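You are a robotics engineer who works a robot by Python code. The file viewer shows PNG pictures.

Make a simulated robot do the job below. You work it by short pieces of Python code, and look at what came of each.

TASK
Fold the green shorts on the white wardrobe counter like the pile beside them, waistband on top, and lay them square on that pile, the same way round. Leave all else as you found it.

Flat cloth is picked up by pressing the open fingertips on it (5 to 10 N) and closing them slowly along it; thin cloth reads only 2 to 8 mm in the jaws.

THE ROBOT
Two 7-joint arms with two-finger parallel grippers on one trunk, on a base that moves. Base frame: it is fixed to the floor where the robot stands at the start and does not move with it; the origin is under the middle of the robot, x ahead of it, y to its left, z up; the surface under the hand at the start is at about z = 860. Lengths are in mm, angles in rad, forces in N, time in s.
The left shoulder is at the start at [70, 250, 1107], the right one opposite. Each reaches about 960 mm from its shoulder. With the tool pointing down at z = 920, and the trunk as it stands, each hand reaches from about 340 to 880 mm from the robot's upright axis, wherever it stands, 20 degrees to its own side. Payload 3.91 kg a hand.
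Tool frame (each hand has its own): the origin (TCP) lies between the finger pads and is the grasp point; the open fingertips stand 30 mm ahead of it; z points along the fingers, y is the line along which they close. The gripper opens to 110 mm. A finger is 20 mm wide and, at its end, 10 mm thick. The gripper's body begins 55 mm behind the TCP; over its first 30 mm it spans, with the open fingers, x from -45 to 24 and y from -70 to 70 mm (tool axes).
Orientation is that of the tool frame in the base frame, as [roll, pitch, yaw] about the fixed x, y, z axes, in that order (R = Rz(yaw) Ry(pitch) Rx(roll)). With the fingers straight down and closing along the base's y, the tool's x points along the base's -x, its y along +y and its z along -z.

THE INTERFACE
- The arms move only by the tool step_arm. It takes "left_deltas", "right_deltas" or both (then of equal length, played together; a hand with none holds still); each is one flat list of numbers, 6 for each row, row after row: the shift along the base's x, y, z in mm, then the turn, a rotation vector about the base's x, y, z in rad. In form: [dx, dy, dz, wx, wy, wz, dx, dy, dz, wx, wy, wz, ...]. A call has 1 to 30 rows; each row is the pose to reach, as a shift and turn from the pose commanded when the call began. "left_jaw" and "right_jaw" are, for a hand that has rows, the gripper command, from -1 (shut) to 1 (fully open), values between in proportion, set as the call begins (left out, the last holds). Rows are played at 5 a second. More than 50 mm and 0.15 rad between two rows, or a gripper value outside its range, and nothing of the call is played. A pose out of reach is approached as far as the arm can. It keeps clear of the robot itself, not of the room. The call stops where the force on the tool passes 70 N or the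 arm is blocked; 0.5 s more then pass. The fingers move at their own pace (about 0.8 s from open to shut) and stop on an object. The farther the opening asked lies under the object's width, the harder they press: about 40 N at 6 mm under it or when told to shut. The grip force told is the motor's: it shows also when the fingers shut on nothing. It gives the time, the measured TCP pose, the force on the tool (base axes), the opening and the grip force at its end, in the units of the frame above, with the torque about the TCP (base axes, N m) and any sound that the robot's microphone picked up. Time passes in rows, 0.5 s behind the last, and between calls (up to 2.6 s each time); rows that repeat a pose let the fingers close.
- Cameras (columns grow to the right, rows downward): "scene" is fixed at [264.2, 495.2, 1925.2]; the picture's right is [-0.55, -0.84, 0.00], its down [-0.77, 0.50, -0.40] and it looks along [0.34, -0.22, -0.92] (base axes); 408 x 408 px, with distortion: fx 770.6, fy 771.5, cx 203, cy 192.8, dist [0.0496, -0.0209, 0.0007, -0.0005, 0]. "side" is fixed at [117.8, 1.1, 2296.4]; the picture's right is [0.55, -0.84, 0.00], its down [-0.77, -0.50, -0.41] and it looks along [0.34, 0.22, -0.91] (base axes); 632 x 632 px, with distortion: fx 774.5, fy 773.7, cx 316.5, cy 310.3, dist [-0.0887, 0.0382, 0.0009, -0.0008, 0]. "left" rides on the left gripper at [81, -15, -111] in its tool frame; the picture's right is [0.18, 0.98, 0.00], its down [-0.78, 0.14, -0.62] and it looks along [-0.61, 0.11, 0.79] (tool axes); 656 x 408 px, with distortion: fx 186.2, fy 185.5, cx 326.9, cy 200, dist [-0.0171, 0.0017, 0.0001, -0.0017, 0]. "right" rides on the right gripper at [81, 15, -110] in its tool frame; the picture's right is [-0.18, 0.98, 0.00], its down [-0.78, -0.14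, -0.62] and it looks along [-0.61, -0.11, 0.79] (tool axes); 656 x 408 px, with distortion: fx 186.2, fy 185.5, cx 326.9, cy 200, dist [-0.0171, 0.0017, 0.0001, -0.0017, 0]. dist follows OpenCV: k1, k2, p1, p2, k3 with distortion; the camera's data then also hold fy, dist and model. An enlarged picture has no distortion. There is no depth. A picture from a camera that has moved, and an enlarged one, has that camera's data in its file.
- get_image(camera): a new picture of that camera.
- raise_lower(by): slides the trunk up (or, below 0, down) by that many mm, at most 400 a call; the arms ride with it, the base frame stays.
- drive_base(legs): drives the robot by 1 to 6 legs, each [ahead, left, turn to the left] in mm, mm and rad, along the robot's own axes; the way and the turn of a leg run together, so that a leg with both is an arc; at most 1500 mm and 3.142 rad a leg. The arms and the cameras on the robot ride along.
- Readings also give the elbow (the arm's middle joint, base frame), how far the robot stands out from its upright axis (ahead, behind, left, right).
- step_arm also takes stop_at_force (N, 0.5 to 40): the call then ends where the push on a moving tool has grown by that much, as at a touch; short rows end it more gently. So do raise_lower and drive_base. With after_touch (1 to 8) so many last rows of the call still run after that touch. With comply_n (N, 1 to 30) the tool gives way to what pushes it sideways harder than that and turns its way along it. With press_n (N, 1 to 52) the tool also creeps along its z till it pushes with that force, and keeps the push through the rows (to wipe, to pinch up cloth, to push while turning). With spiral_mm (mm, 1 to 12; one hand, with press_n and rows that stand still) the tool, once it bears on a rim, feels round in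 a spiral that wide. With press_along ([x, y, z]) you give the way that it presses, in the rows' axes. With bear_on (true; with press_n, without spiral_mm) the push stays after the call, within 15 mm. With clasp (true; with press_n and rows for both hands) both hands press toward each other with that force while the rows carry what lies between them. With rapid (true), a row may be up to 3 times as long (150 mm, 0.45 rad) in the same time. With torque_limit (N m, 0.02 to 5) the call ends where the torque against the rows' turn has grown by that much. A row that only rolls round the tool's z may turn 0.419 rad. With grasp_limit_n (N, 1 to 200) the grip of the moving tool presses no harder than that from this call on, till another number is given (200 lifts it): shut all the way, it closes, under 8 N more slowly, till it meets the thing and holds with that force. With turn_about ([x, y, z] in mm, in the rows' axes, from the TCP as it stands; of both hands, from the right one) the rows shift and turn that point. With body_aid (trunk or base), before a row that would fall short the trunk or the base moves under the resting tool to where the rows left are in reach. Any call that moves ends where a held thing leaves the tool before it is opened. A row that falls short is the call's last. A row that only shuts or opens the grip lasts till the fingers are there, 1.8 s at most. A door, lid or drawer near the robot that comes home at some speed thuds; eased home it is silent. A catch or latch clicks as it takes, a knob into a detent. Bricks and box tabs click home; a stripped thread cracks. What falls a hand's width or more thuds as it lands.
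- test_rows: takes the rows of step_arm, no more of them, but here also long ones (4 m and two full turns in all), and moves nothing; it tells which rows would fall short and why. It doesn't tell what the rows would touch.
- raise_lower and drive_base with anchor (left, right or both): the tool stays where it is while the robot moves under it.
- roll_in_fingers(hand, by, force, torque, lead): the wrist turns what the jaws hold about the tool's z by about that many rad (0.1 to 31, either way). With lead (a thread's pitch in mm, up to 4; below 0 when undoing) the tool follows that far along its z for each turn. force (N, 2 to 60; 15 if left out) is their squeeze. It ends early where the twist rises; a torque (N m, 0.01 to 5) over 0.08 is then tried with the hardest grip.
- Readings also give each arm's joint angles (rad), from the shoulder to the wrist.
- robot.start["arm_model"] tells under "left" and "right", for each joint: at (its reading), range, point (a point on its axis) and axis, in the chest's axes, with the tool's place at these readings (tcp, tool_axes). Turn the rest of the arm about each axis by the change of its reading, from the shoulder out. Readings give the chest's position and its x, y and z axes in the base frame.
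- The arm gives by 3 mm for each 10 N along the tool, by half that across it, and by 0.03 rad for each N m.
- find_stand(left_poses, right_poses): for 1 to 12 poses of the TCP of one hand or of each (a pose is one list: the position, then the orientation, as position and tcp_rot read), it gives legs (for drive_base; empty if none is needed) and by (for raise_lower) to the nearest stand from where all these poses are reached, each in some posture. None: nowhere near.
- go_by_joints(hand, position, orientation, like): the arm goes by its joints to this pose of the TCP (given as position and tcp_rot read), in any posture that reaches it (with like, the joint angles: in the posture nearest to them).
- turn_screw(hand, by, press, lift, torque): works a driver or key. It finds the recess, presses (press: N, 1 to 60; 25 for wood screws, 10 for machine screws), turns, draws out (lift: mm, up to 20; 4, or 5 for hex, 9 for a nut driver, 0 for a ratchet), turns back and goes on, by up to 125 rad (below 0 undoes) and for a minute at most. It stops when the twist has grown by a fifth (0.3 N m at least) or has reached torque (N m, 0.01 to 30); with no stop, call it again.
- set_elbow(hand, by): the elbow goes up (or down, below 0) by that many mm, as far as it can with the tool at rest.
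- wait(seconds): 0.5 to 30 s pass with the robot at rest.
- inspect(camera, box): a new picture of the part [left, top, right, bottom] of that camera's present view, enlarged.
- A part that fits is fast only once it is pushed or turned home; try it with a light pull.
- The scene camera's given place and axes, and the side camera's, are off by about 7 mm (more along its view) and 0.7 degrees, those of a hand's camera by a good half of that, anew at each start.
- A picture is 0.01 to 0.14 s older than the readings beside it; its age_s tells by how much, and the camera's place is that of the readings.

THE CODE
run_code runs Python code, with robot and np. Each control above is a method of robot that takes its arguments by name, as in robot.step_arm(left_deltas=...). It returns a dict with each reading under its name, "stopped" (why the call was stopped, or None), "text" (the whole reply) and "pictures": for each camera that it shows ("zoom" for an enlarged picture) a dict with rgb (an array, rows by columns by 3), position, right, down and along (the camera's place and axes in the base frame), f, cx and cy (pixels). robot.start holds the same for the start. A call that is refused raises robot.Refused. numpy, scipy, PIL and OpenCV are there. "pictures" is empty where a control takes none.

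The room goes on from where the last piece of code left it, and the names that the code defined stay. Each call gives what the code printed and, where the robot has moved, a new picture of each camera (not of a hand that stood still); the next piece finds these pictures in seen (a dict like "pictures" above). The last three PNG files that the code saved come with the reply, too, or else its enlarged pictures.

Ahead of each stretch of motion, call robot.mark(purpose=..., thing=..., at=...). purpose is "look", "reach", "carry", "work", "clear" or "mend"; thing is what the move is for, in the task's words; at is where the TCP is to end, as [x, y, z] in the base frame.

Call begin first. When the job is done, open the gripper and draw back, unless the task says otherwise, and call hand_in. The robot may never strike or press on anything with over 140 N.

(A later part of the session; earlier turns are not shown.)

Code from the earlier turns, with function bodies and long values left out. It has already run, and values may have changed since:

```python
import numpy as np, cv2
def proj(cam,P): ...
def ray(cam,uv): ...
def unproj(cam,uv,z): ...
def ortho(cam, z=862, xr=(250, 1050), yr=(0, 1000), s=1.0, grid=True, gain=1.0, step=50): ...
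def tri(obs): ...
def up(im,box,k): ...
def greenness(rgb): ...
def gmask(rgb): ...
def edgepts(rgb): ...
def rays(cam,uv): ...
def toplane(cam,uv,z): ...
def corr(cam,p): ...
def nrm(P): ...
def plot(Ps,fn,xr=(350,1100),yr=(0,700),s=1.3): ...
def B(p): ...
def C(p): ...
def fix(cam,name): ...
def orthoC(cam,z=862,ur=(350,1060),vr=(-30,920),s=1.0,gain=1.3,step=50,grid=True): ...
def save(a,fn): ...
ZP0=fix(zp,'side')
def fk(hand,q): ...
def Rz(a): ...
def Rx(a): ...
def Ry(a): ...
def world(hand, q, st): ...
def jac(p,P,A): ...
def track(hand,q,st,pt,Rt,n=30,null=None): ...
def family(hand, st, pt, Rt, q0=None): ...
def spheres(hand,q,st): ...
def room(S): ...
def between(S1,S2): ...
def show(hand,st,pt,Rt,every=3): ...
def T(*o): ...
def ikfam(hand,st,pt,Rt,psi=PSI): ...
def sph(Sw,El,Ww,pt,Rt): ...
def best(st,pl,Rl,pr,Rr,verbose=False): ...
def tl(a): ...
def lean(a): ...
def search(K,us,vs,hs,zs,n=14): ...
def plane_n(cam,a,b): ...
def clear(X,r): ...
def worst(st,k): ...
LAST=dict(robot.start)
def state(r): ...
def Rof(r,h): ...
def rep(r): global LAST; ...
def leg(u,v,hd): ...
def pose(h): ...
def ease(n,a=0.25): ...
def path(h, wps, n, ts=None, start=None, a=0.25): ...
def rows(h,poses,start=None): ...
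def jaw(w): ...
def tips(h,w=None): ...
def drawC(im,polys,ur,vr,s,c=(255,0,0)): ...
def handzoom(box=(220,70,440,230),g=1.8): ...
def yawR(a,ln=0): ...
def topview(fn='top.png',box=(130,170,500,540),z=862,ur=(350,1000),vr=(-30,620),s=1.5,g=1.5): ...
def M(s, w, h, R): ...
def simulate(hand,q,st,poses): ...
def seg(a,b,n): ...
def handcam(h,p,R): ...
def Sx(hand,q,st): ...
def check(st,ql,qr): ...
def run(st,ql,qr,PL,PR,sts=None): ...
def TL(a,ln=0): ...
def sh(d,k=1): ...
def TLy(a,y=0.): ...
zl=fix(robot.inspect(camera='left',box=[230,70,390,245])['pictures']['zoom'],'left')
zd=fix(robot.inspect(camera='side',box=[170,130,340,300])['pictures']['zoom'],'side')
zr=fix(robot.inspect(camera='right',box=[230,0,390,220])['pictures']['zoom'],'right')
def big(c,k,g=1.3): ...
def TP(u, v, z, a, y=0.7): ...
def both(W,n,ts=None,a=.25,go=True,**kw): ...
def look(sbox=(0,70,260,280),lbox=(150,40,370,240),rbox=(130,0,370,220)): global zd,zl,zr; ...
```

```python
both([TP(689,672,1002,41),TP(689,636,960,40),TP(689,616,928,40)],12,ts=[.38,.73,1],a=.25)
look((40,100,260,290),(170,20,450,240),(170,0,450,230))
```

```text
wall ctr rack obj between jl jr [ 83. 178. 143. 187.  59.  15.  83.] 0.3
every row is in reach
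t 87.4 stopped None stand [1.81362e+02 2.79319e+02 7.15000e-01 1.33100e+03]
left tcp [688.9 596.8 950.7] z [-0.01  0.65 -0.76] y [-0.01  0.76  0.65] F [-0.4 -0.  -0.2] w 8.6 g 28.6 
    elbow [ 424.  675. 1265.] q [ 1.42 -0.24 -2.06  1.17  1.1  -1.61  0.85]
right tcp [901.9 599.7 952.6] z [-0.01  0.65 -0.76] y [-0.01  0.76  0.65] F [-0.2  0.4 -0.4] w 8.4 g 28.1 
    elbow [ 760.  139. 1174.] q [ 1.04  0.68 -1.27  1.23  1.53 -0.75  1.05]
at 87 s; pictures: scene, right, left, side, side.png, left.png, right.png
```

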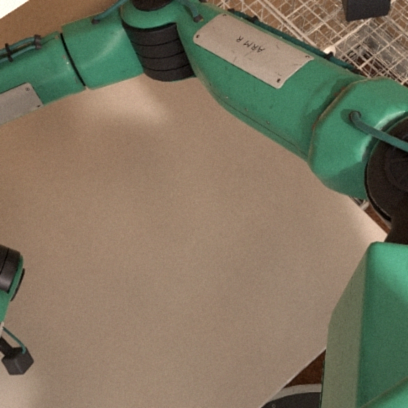

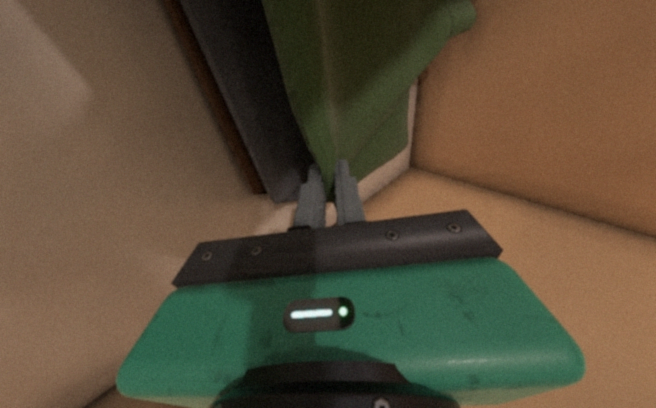

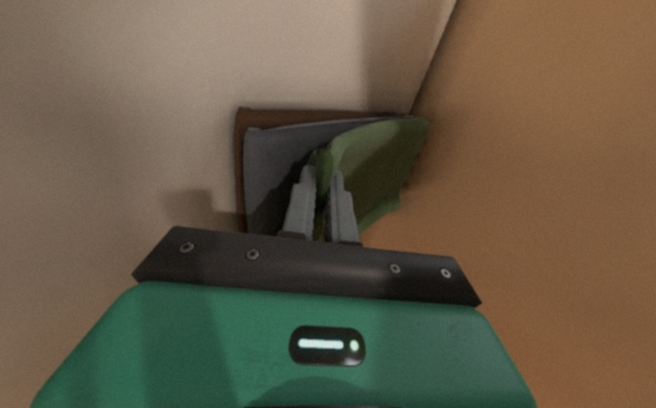

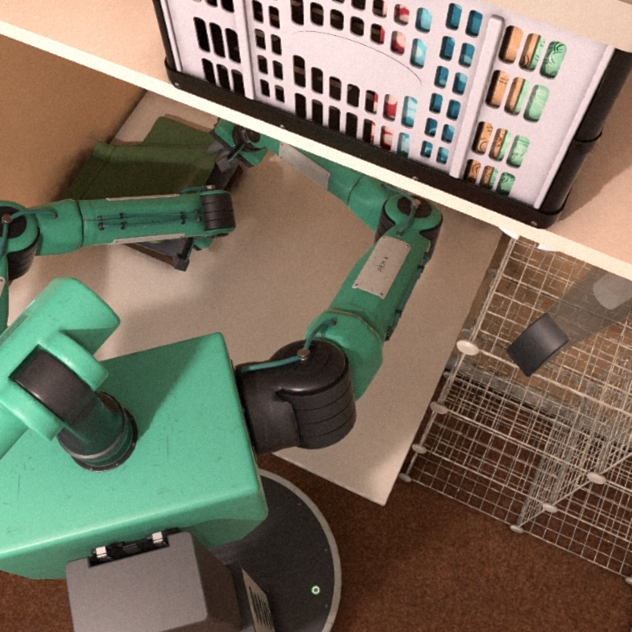

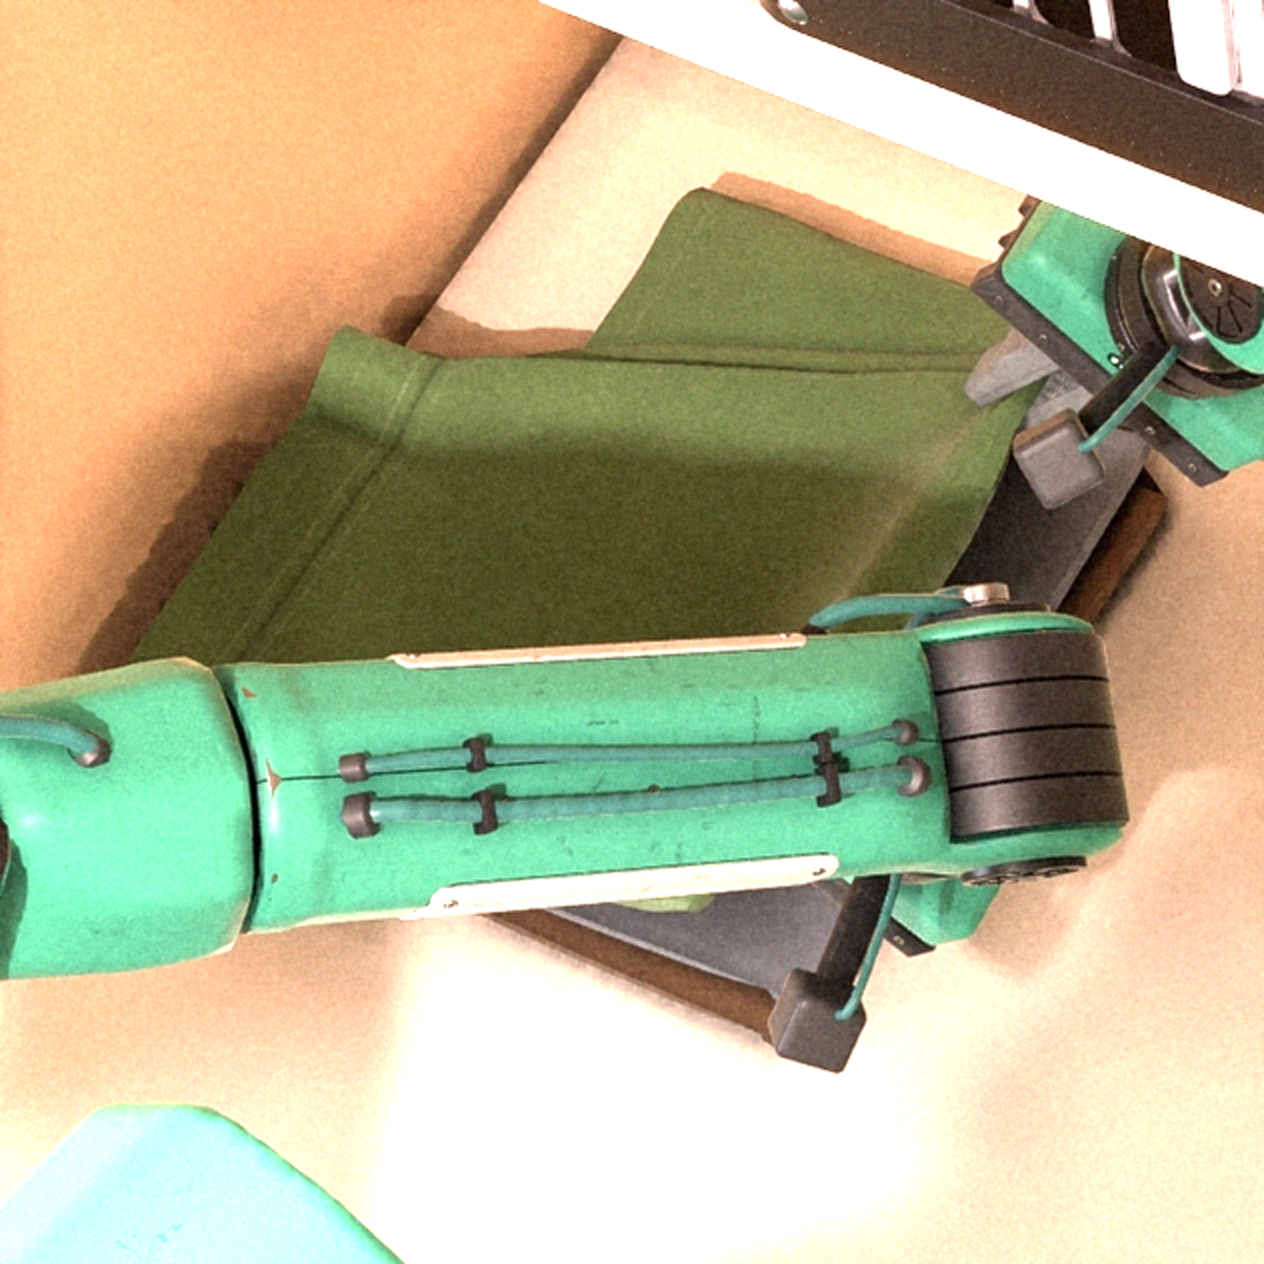

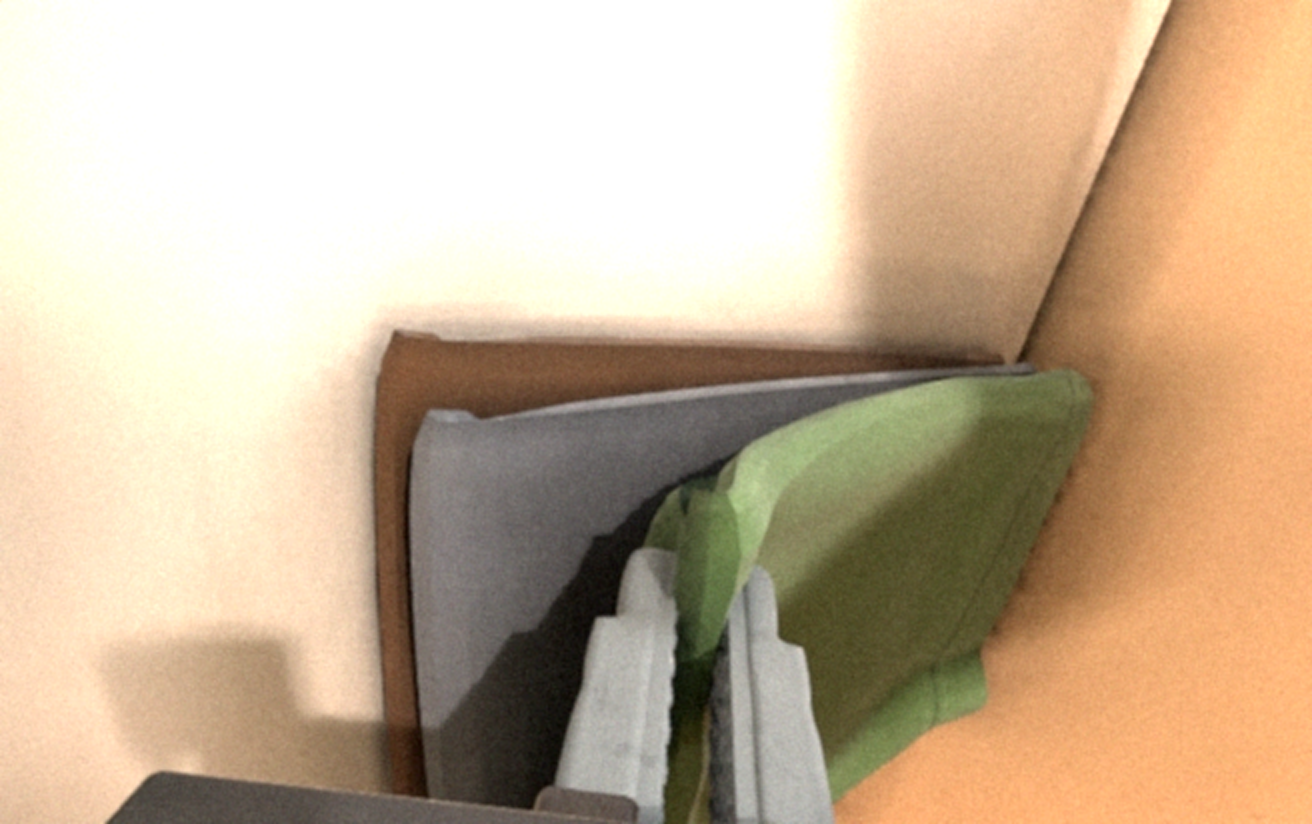

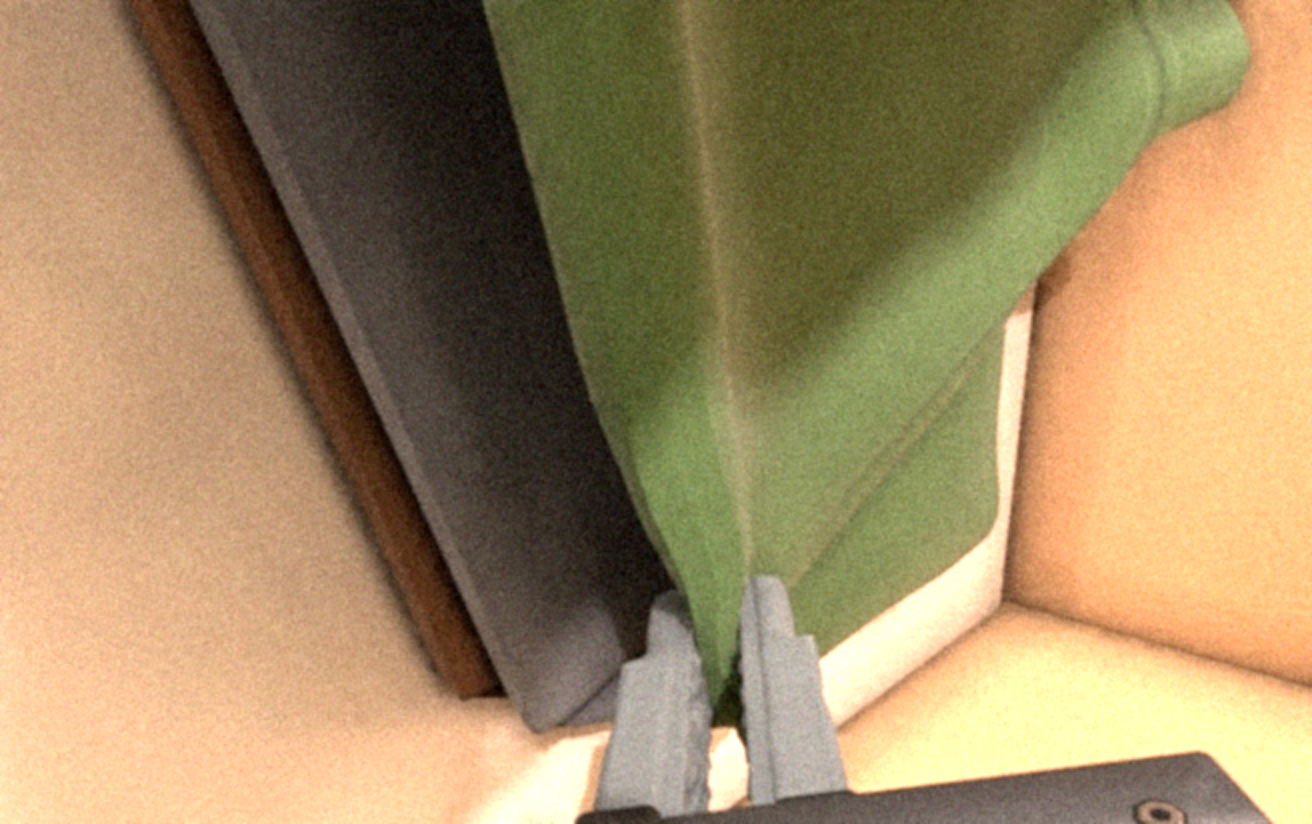

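```python
def pileview(fn='pile.png',z=895,box=(40,95,270,290)):
    zz=fix(robot.inspect(camera='side',box=list(box))['pictures']['zoom'],'side'); ur=(610,1010); vr=(510,910); s=2.4
    im=orthoC(zz,z,ur,vr,s,1.9,20)
    G=np.array([[652,845],[847,845],[850,805],[873,775],[945,776],[946,761],[962,760],[953,610],[936,574],[662,575]],float)
    drawC(im,[G],ur,vr,s,(255,0,255)); save(im,fn); return zz
pileview()
print('grey near-right',T((zl,(432,412),2),(ZP0,ZP0 and tuple(proj(ZP0,B([660,580,884]))),1)))
print('brown near-right',T((zl,(397,331),2),(ZP0,tuple(proj(ZP0,B([644,573,884]))),1)))
print('far waist corner',T((zr,(1232,102),2),(zd,(343,326),2),(zl,(985,708),2)))
print('far waist seam',T((zr,(1158,132),2),(zd,(440,360),2),(zl,(935,725),2)))
print('far hem corner',T((zr,(985,540),2),(zd,(700,188),2)))
for z in(895,905,915): print(z,[np.round(C(unproj(zl,np.array(p)/2,z)))[:2] for p in[(1075,371),(1092,400),(1040,540),(985,645),(960,377),(850,402),(760,440),(720,478)]])
```

```text
grey near-right (array([ 603.,  517., 1034.]), [array([-10216. ,     11.2]), array([ 0.7, -0.1])])
brown near-right (array([640., 568., 894.]), [array([ 1.4, -0.5]), array([0.8, 0.2])])
far waist corner (array([822., 860., 930.]), [array([ 4.2, -0.1]), array([-0.8,  1.4]), array([-2. , -0.1])])
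far waist seam (array([826., 823., 923.]), [array([2.1, 1.8]), array([-2.4,  3.1]), array([-1.4,  1.4])])
far hem corner (array([958., 791., 893.]), [array([0.3, 1.8]), array([-1.1,  1.6])])
895 [array([651., 857.]), array([665., 894.]), array([745., 922.]), array([821., 923.]), array([651., 761.]), array([658., 701.]), array([667., 665.]), array([676., 652.])]
905 [array([647., 831.]), array([660., 865.]), array([735., 891.]), array([805., 892.]), array([648., 742.]), array([654., 687.]), array([662., 653.]), array([671., 642.])]
915 [array([644., 805.]), array([656., 836.]), array([724., 860.]), array([788., 860.]), array([644., 724.]), array([650., 673.]), array([657., 642.]), array([666., 632.])]
at 87 s; pictures: pile.png
```

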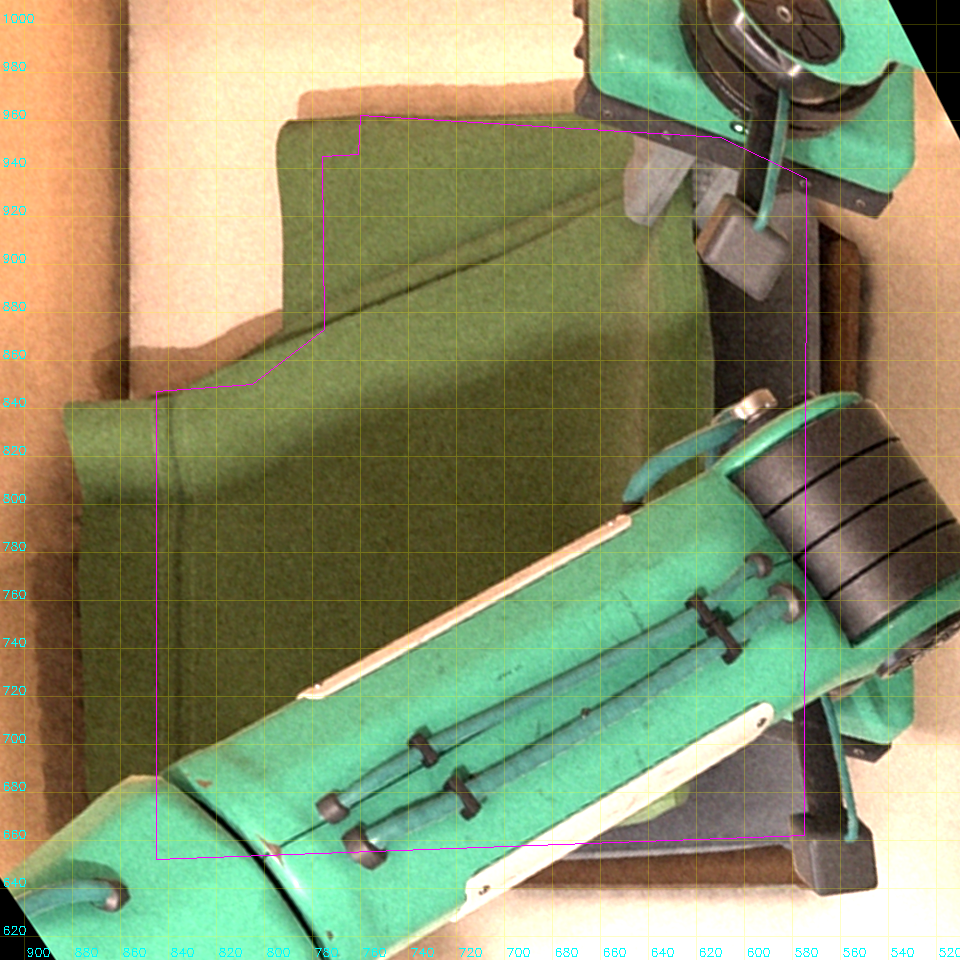

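```python
def sidept(u,v): return (ZP0,np.array(proj(ZP0,B([u,v,884]))),1)
print('grey near-right',T((zl,(432,411),2),sidept(659.5,580)))
print('brown near-right',T((zl,(397,331),2),sidept(644,573)))
print('grey near-left',T((zl,(1030,366),2),sidept(652,845)))
print('brown near-left',T((zl,(1002,356),2),sidept(647,835)))
print('grey far-right',T((zr,(535,730),2),sidept(936,576)))
print('brown far-right',T((zr,(462,697),2),sidept(918,557)))
```

```text
grey near-right (array([ 609.,  524., 1016.]), [array([ 18.2, -18.9]), array([ 1. , -0.2])])
brown near-right (array([640., 568., 894.]), [array([ 1.4, -0.5]), array([0.8, 0.2])])
grey near-left (array([654., 848., 879.]), [array([-0. ,  0.4]), array([-0.1,  0.4])])
brown near-left (array([653., 846., 866.]), [array([-0. ,  0.5]), array([-0.2,  0.6])])
grey far-right (array([935., 575., 882.]), [array([2.9, 1.9]), array([0.3, 3. ])])
brown far-right (array([921., 562., 872.]), [array([2.6, 5. ]), array([-1.9,  4.2])])
at 87 s; pictures: none, as the robot has not moved
```

```python
both([TP(688,597,915,53)],6,a=.3)
look((40,100,260,290),(170,20,450,240),(170,0,450,230)); pileview(z=897)
```

```text
wall ctr rack obj between jl jr [149. 131.  89. 138.  59.   3.  97.] 2.8
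every row is in reach
t 89.1 stopped None stand [1.81346e+02 2.78414e+02 7.15000e-01 1.32990e+03]
left tcp [689.  574.  933.4] z [-0.01  0.8  -0.61] y [-0.01  0.61  0.8 ] F [-0.7 -0.  -0.3] w 8.6 g 27.9 
    elbow [ 436.  625. 1233.] q [ 1.33 -0.36 -2.12  1.04  0.98 -1.75  0.87]
right tcp [901.4 576.1 934.9] z [-0.01  0.8  -0.61] y [-0.    0.61  0.8 ] F [-0.1  0.6 -0.3] w 8.4 g 28.2 
    elbow [ 741.   99. 1138.] q [ 0.87  0.74 -1.12  1.26  1.72 -0.57  0.78]
at 89 s; pictures: scene, right, left, side, left.png, right.png, pile.png
```

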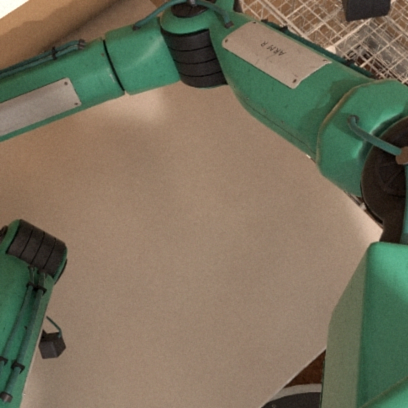

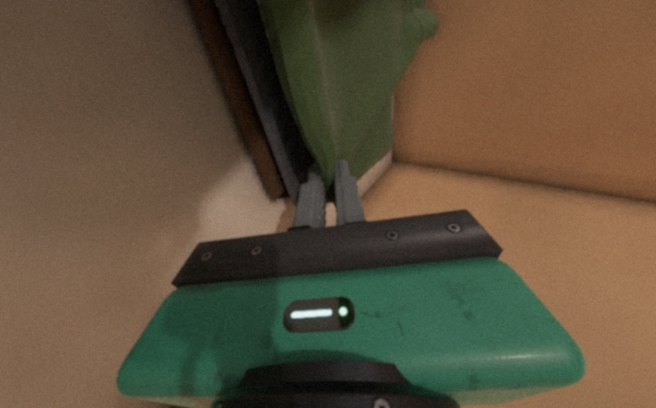

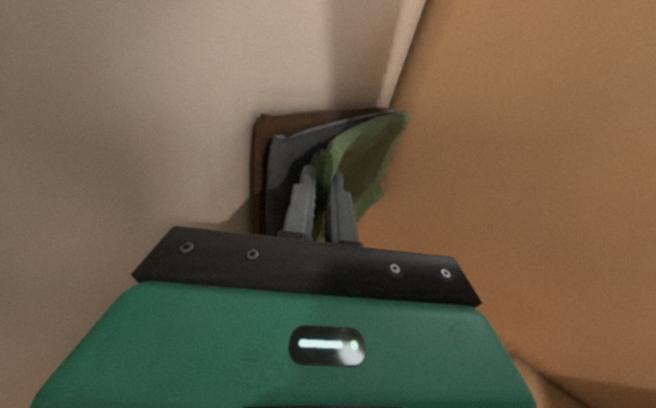

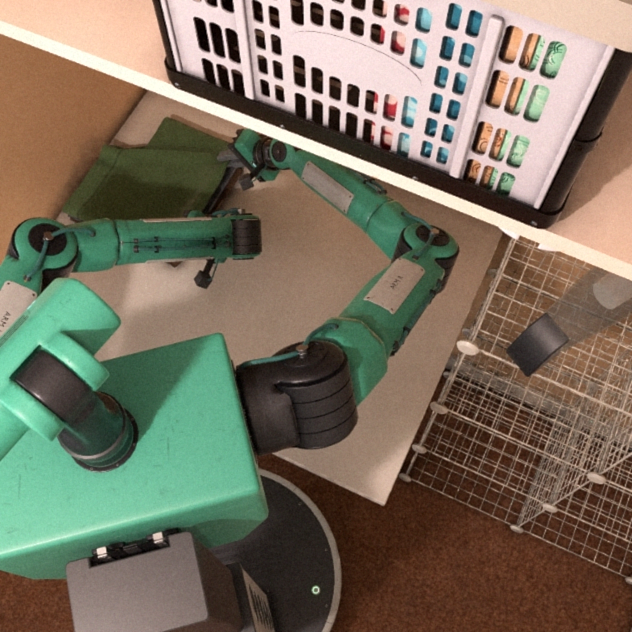

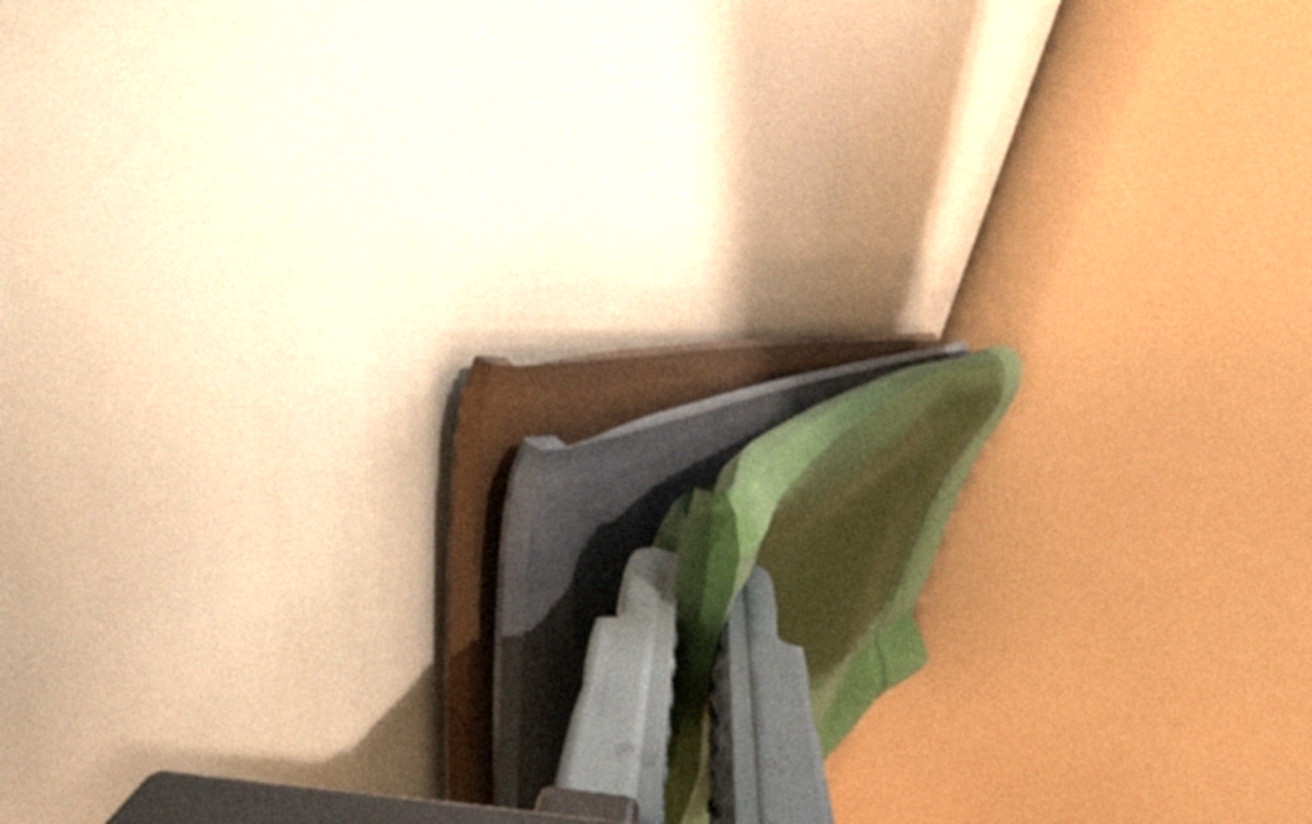

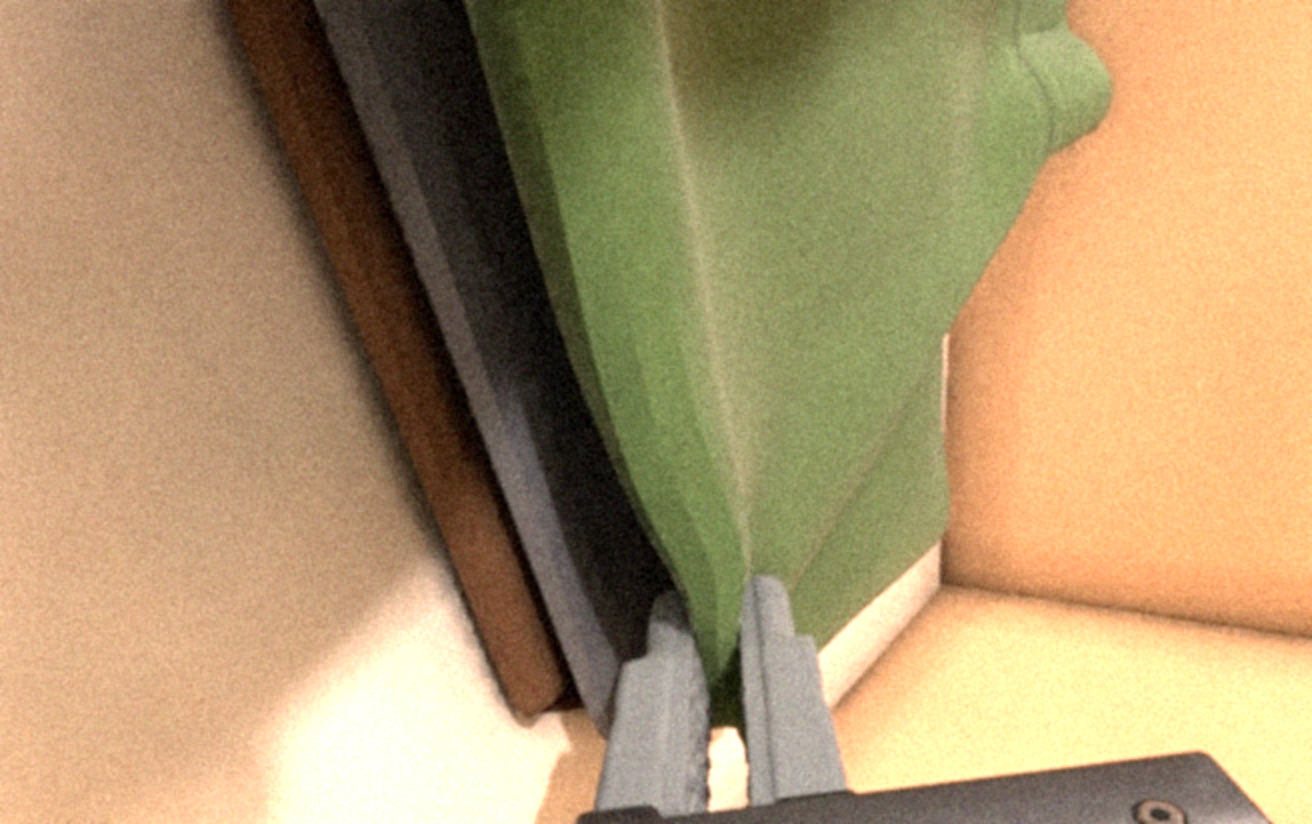

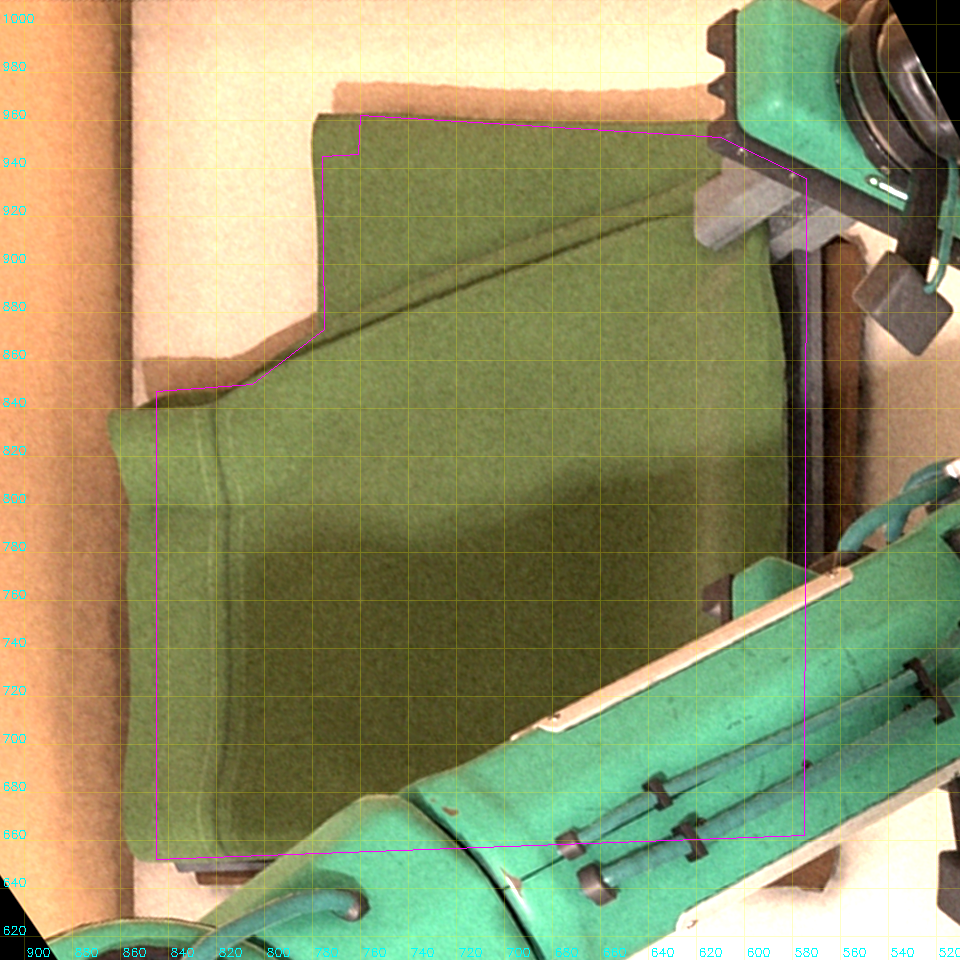

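```python
p0l,R0l=pose('left'); p0r,R0r=pose('right')
W=[TP(688,556,926,46),TP(686,528,965,32)]
pl=[(p0l,R0l)]*3+path('left',[w[0] for w in W],9,ts=[.5,1]); pr=[(p0r,R0r)]*3+path('right',[w[1] for w in W],9,ts=[.5,1])
ql,qr,c,e=run(state(LAST),np.array(LAST['left_joint angles']),np.array(LAST['right_joint angles']),pl,pr); print(np.round(c),e)
L=rows('left',pl); Rr=rows('right',pr); t=robot.test_rows(left_deltas=L,right_deltas=Rr); print(t['text'])
if t['text'].startswith('every'):
    robot.mark(purpose='clear',thing='green shorts',at=B(pl[-1][0]).tolist())
    r=robot.step_arm(left_deltas=L,right_deltas=Rr,left_jaw=jaw(34),right_jaw=jaw(34)); rep(r)
    look((40,100,260,290),(230,30,510,250),(230,0,510,230)); pileview(z=897)
```

```text
[160. 132.  82. 120.  58.   3. 100.] 0.3071243629360157
every row is in reach
t 92.4 stopped None stand [1.81321e+02 2.78216e+02 7.15000e-01 1.33140e+03]
left tcp [685.4 511.7 990.3] z [-0.01  0.53 -0.85] y [-0.01  0.85  0.53] F [-0.7 -0.4  0. ] w 33.6 g 0.1 
    elbow [ 428.  661. 1257.] q [ 1.39 -0.27 -1.85  1.24  1.11 -1.72  0.88]
right tcp [899.6 514.3 992.6] z [-0.01  0.53 -0.85] y [-0.01  0.85  0.53] F [ 0.1  0.1 -0.1] w 34.4 g 0.1 
    elbow [ 768.   68. 1210.] q [ 1.08  0.88 -1.28  1.46  1.48 -0.91  1.17]
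at 92 s; pictures: scene, right, left, side, left.png, right.png, pile.png
```

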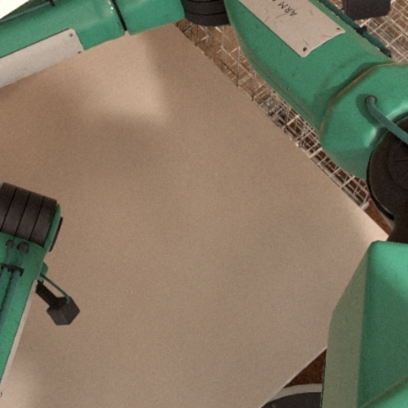

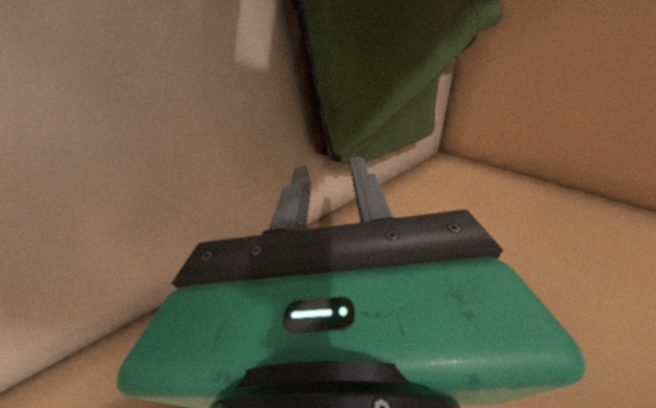

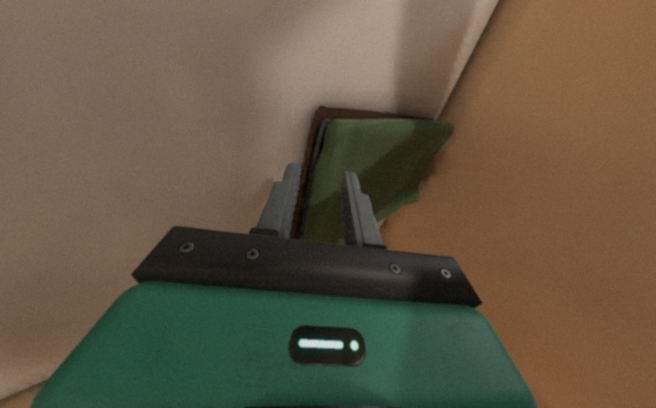

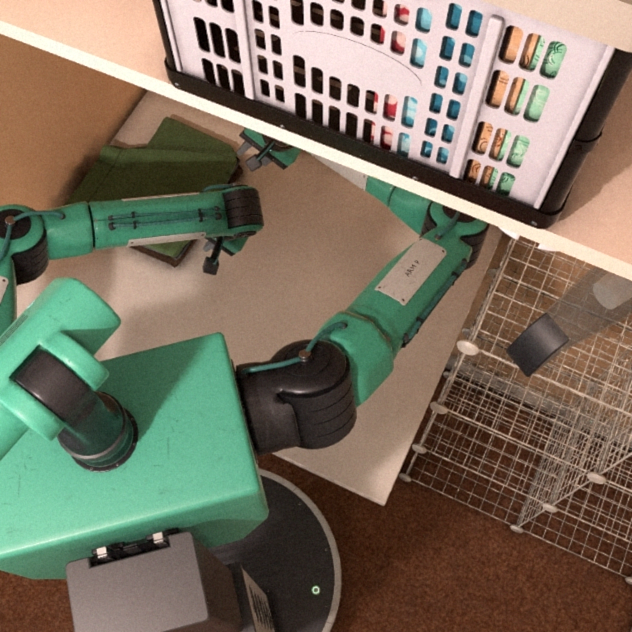

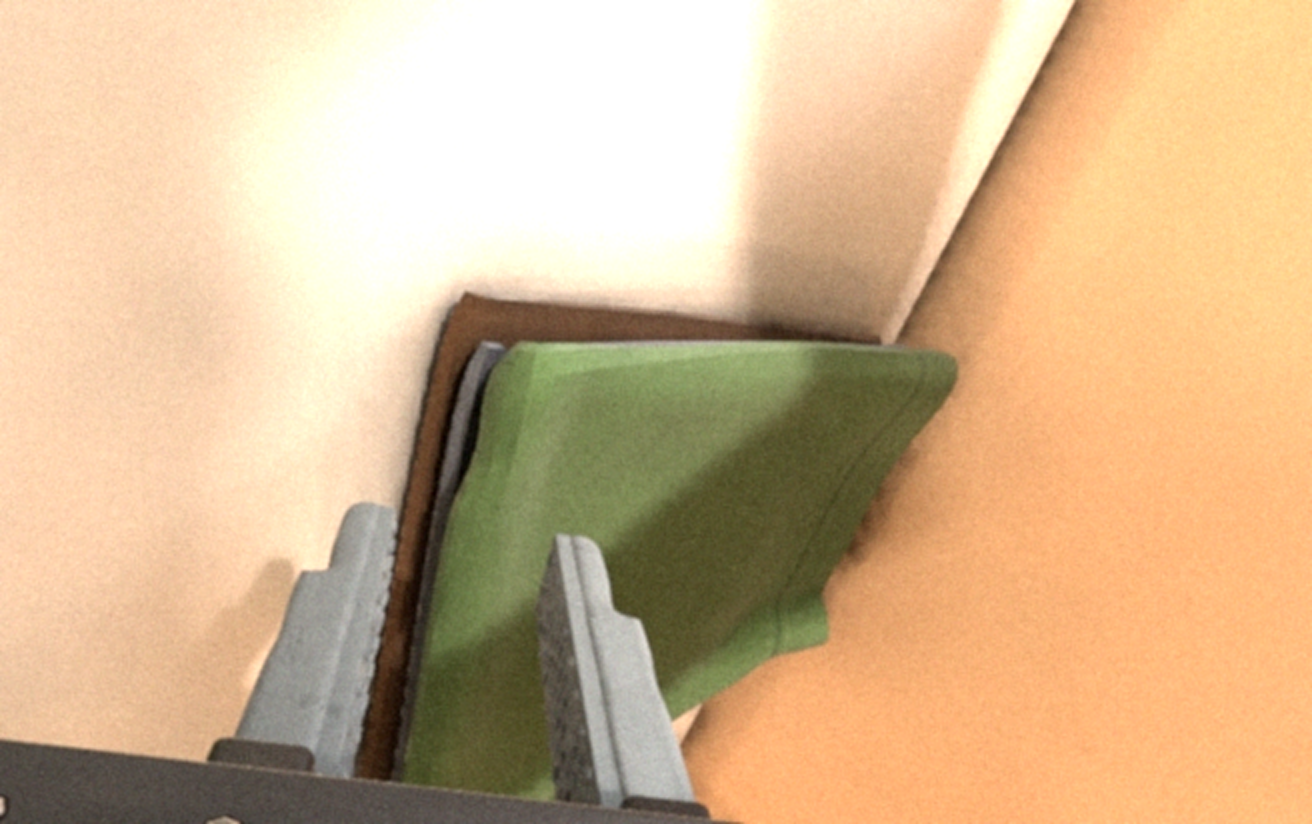

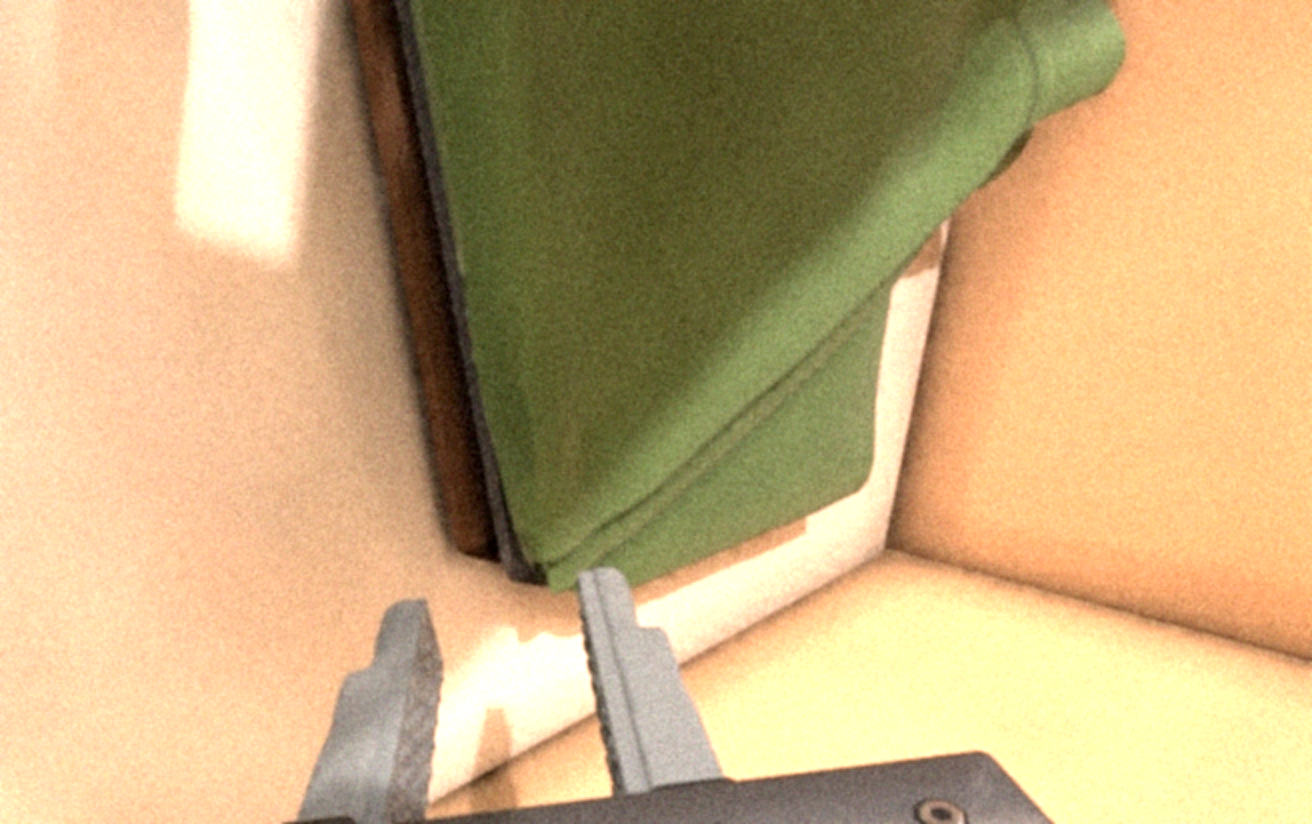

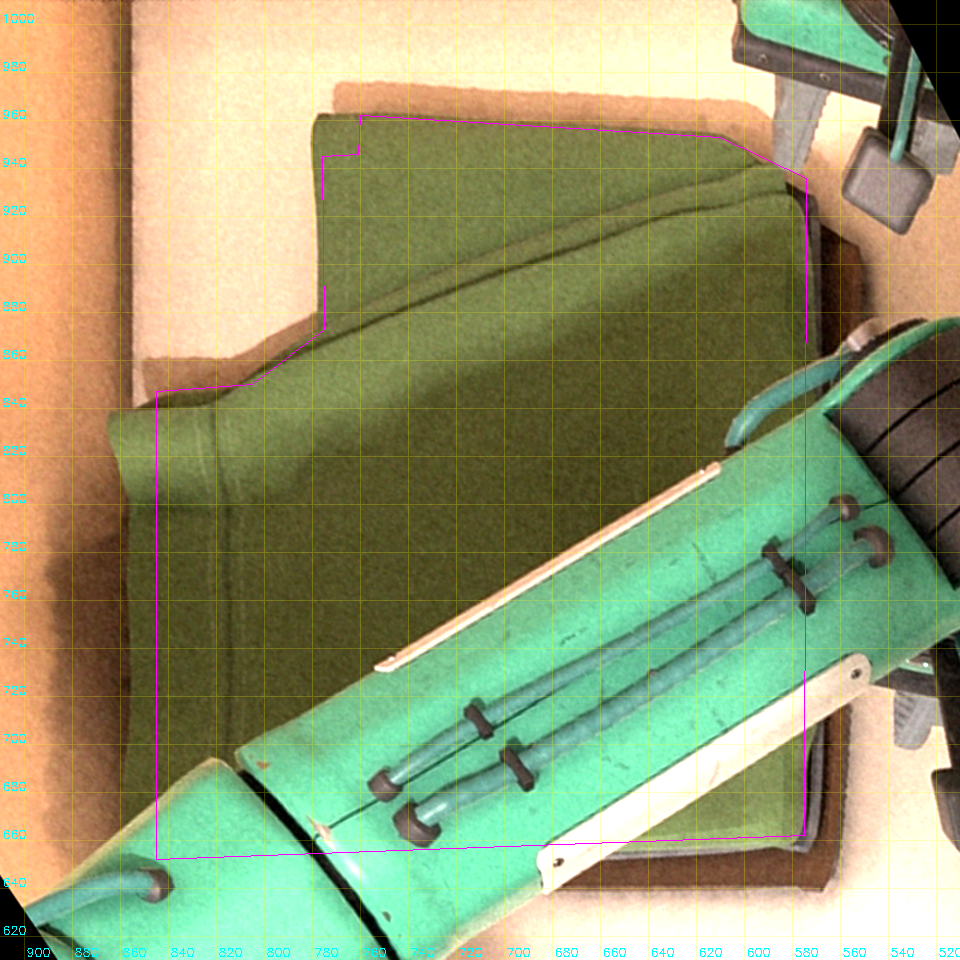

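```python
zr=fix(robot.inspect(camera='right',box=[400,0,530,100])['pictures']['zoom'],'right')
zl=fix(robot.inspect(camera='left',box=[360,105,480,225])['pictures']['zoom'],'left')
zd=fix(robot.inspect(camera='side',box=[60,110,170,220])['pictures']['zoom'],'side')
save(big(zr,1.5,2.3),'right.png'); save(big(zl,1.5,2.3),'left.png'); save(big(zd,1.5,2.3),'side.png')
```

```text
at 92 s; pictures: right.png, left.png, side.png
```

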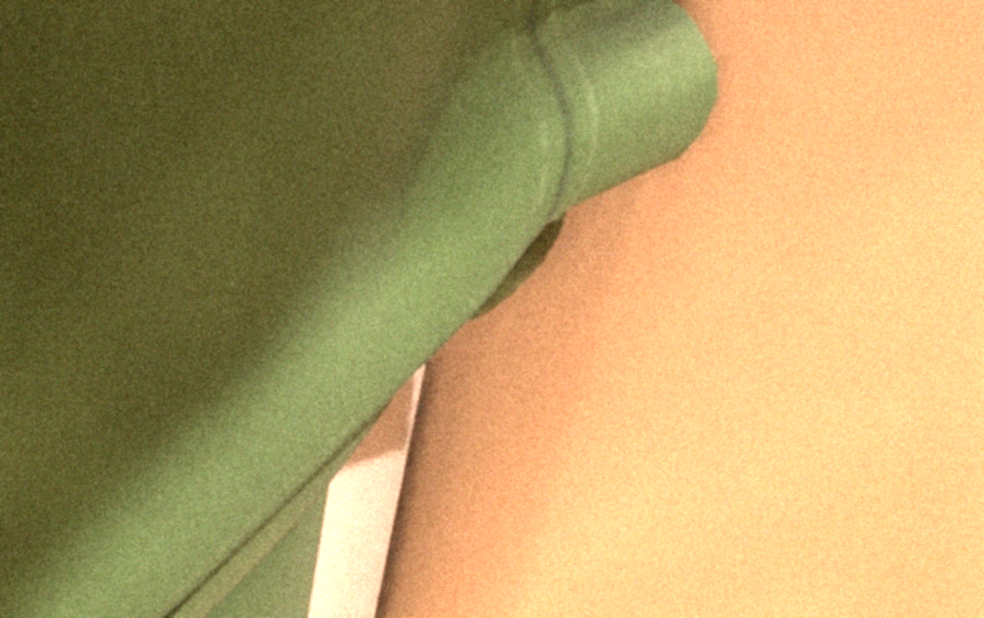

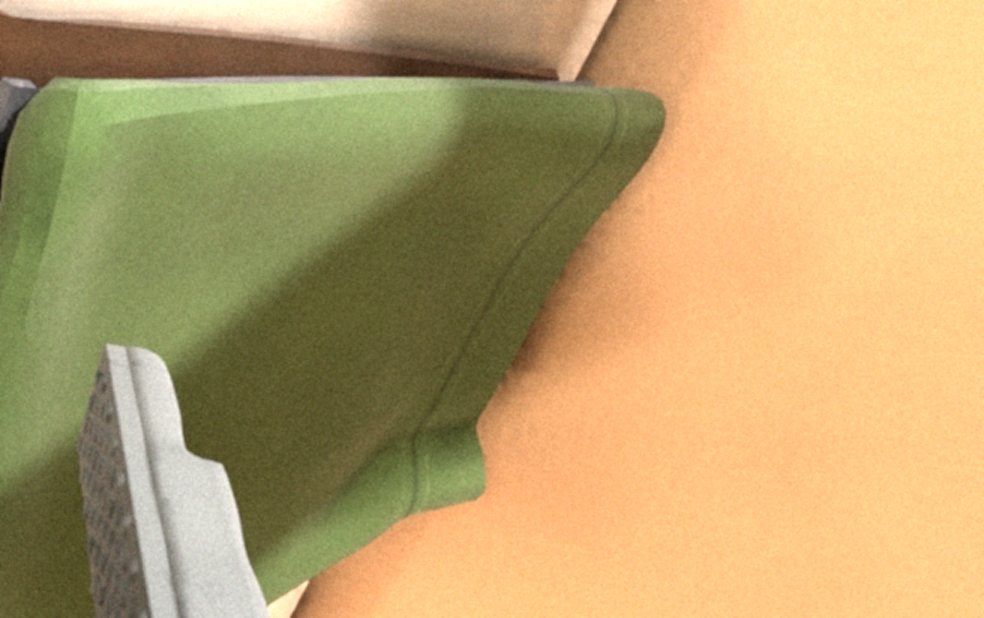

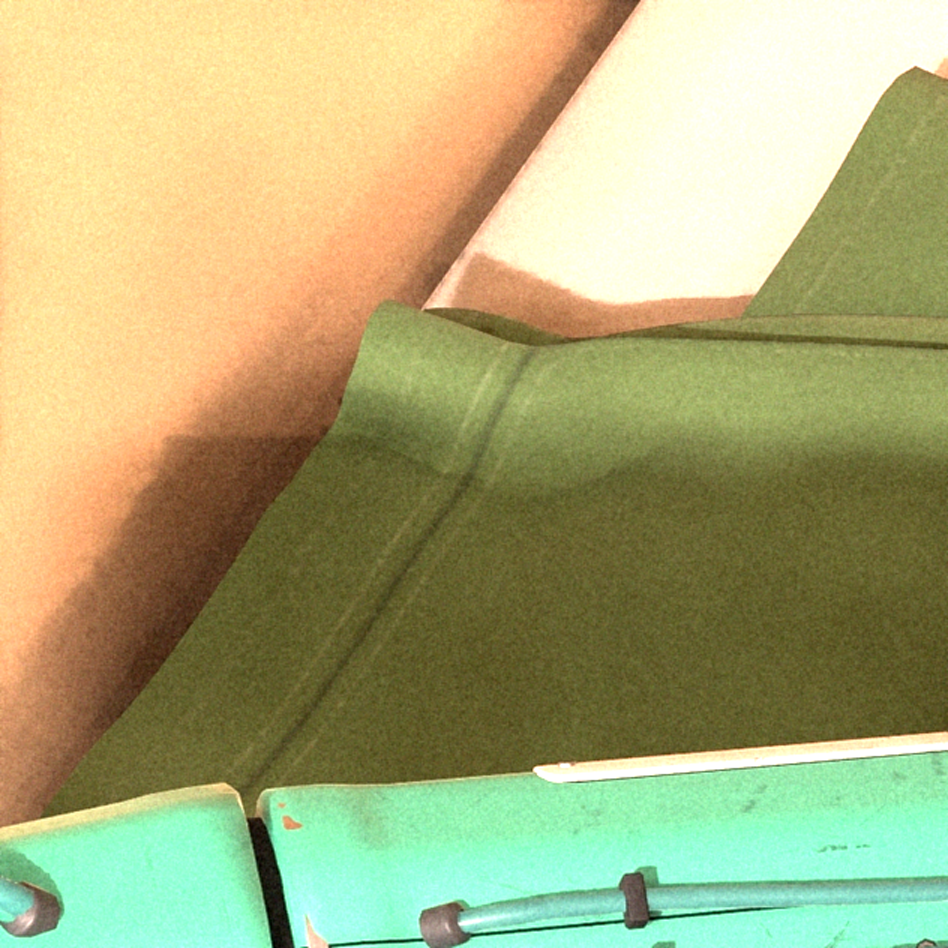

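```python
print('corner',*T((zr,(682,157),1.5),(zl,(478,499),1.5),(zd,(388,301),1.5)))
print('top of curl',*T((zr,(717,85),1.5),(zl,(485,478),1.5),(zd,(366,330),1.5)))
print('valley',*T((zl,(477,422),1.5),(zd,(335,420),1.5)))
print('seam end',*T((zr,(552,218),1.5),(zl,(410,514),1.5),(zd,(532,347),1.5)))
print('seam valley',*T((zr,(533,25),1.5),(zl,(416,438),1.5),(zd,(472,475),1.5)))
print([np.round(C(unproj(zl,np.array(p)/1.5,z))) for z in(895,905,915) for p in[(665,115),(570,262)]])
```

```text
corner [822. 845. 926.] [array([ 9.4, -2. ]), array([-3.7, -0.3]), array([-1.3,  2. ])]
top of curl [811. 845. 926.] [array([0.1, 1.8]), array([-0.3,  1.5]), array([-2. ,  3.2])]
valley [793. 849. 909.] [array([-0.7,  1.7]), array([-2.2,  2.2])]
seam end [828. 809. 919.] [array([6.3, 0.5]), array([-3.1,  1.2]), array([-3. ,  4.3])]
seam valley [795. 809. 905.] [array([5.3, 3.2]), array([-0.9,  0.1]), array([-0. ,  4.7])]
[array([659., 886., 895.]), array([722., 880., 895.]), array([656., 862., 905.]), array([716., 855., 905.]), array([653., 837., 915.]), array([709., 831., 915.])]
at 92 s; pictures: none, as the robot has not moved
```

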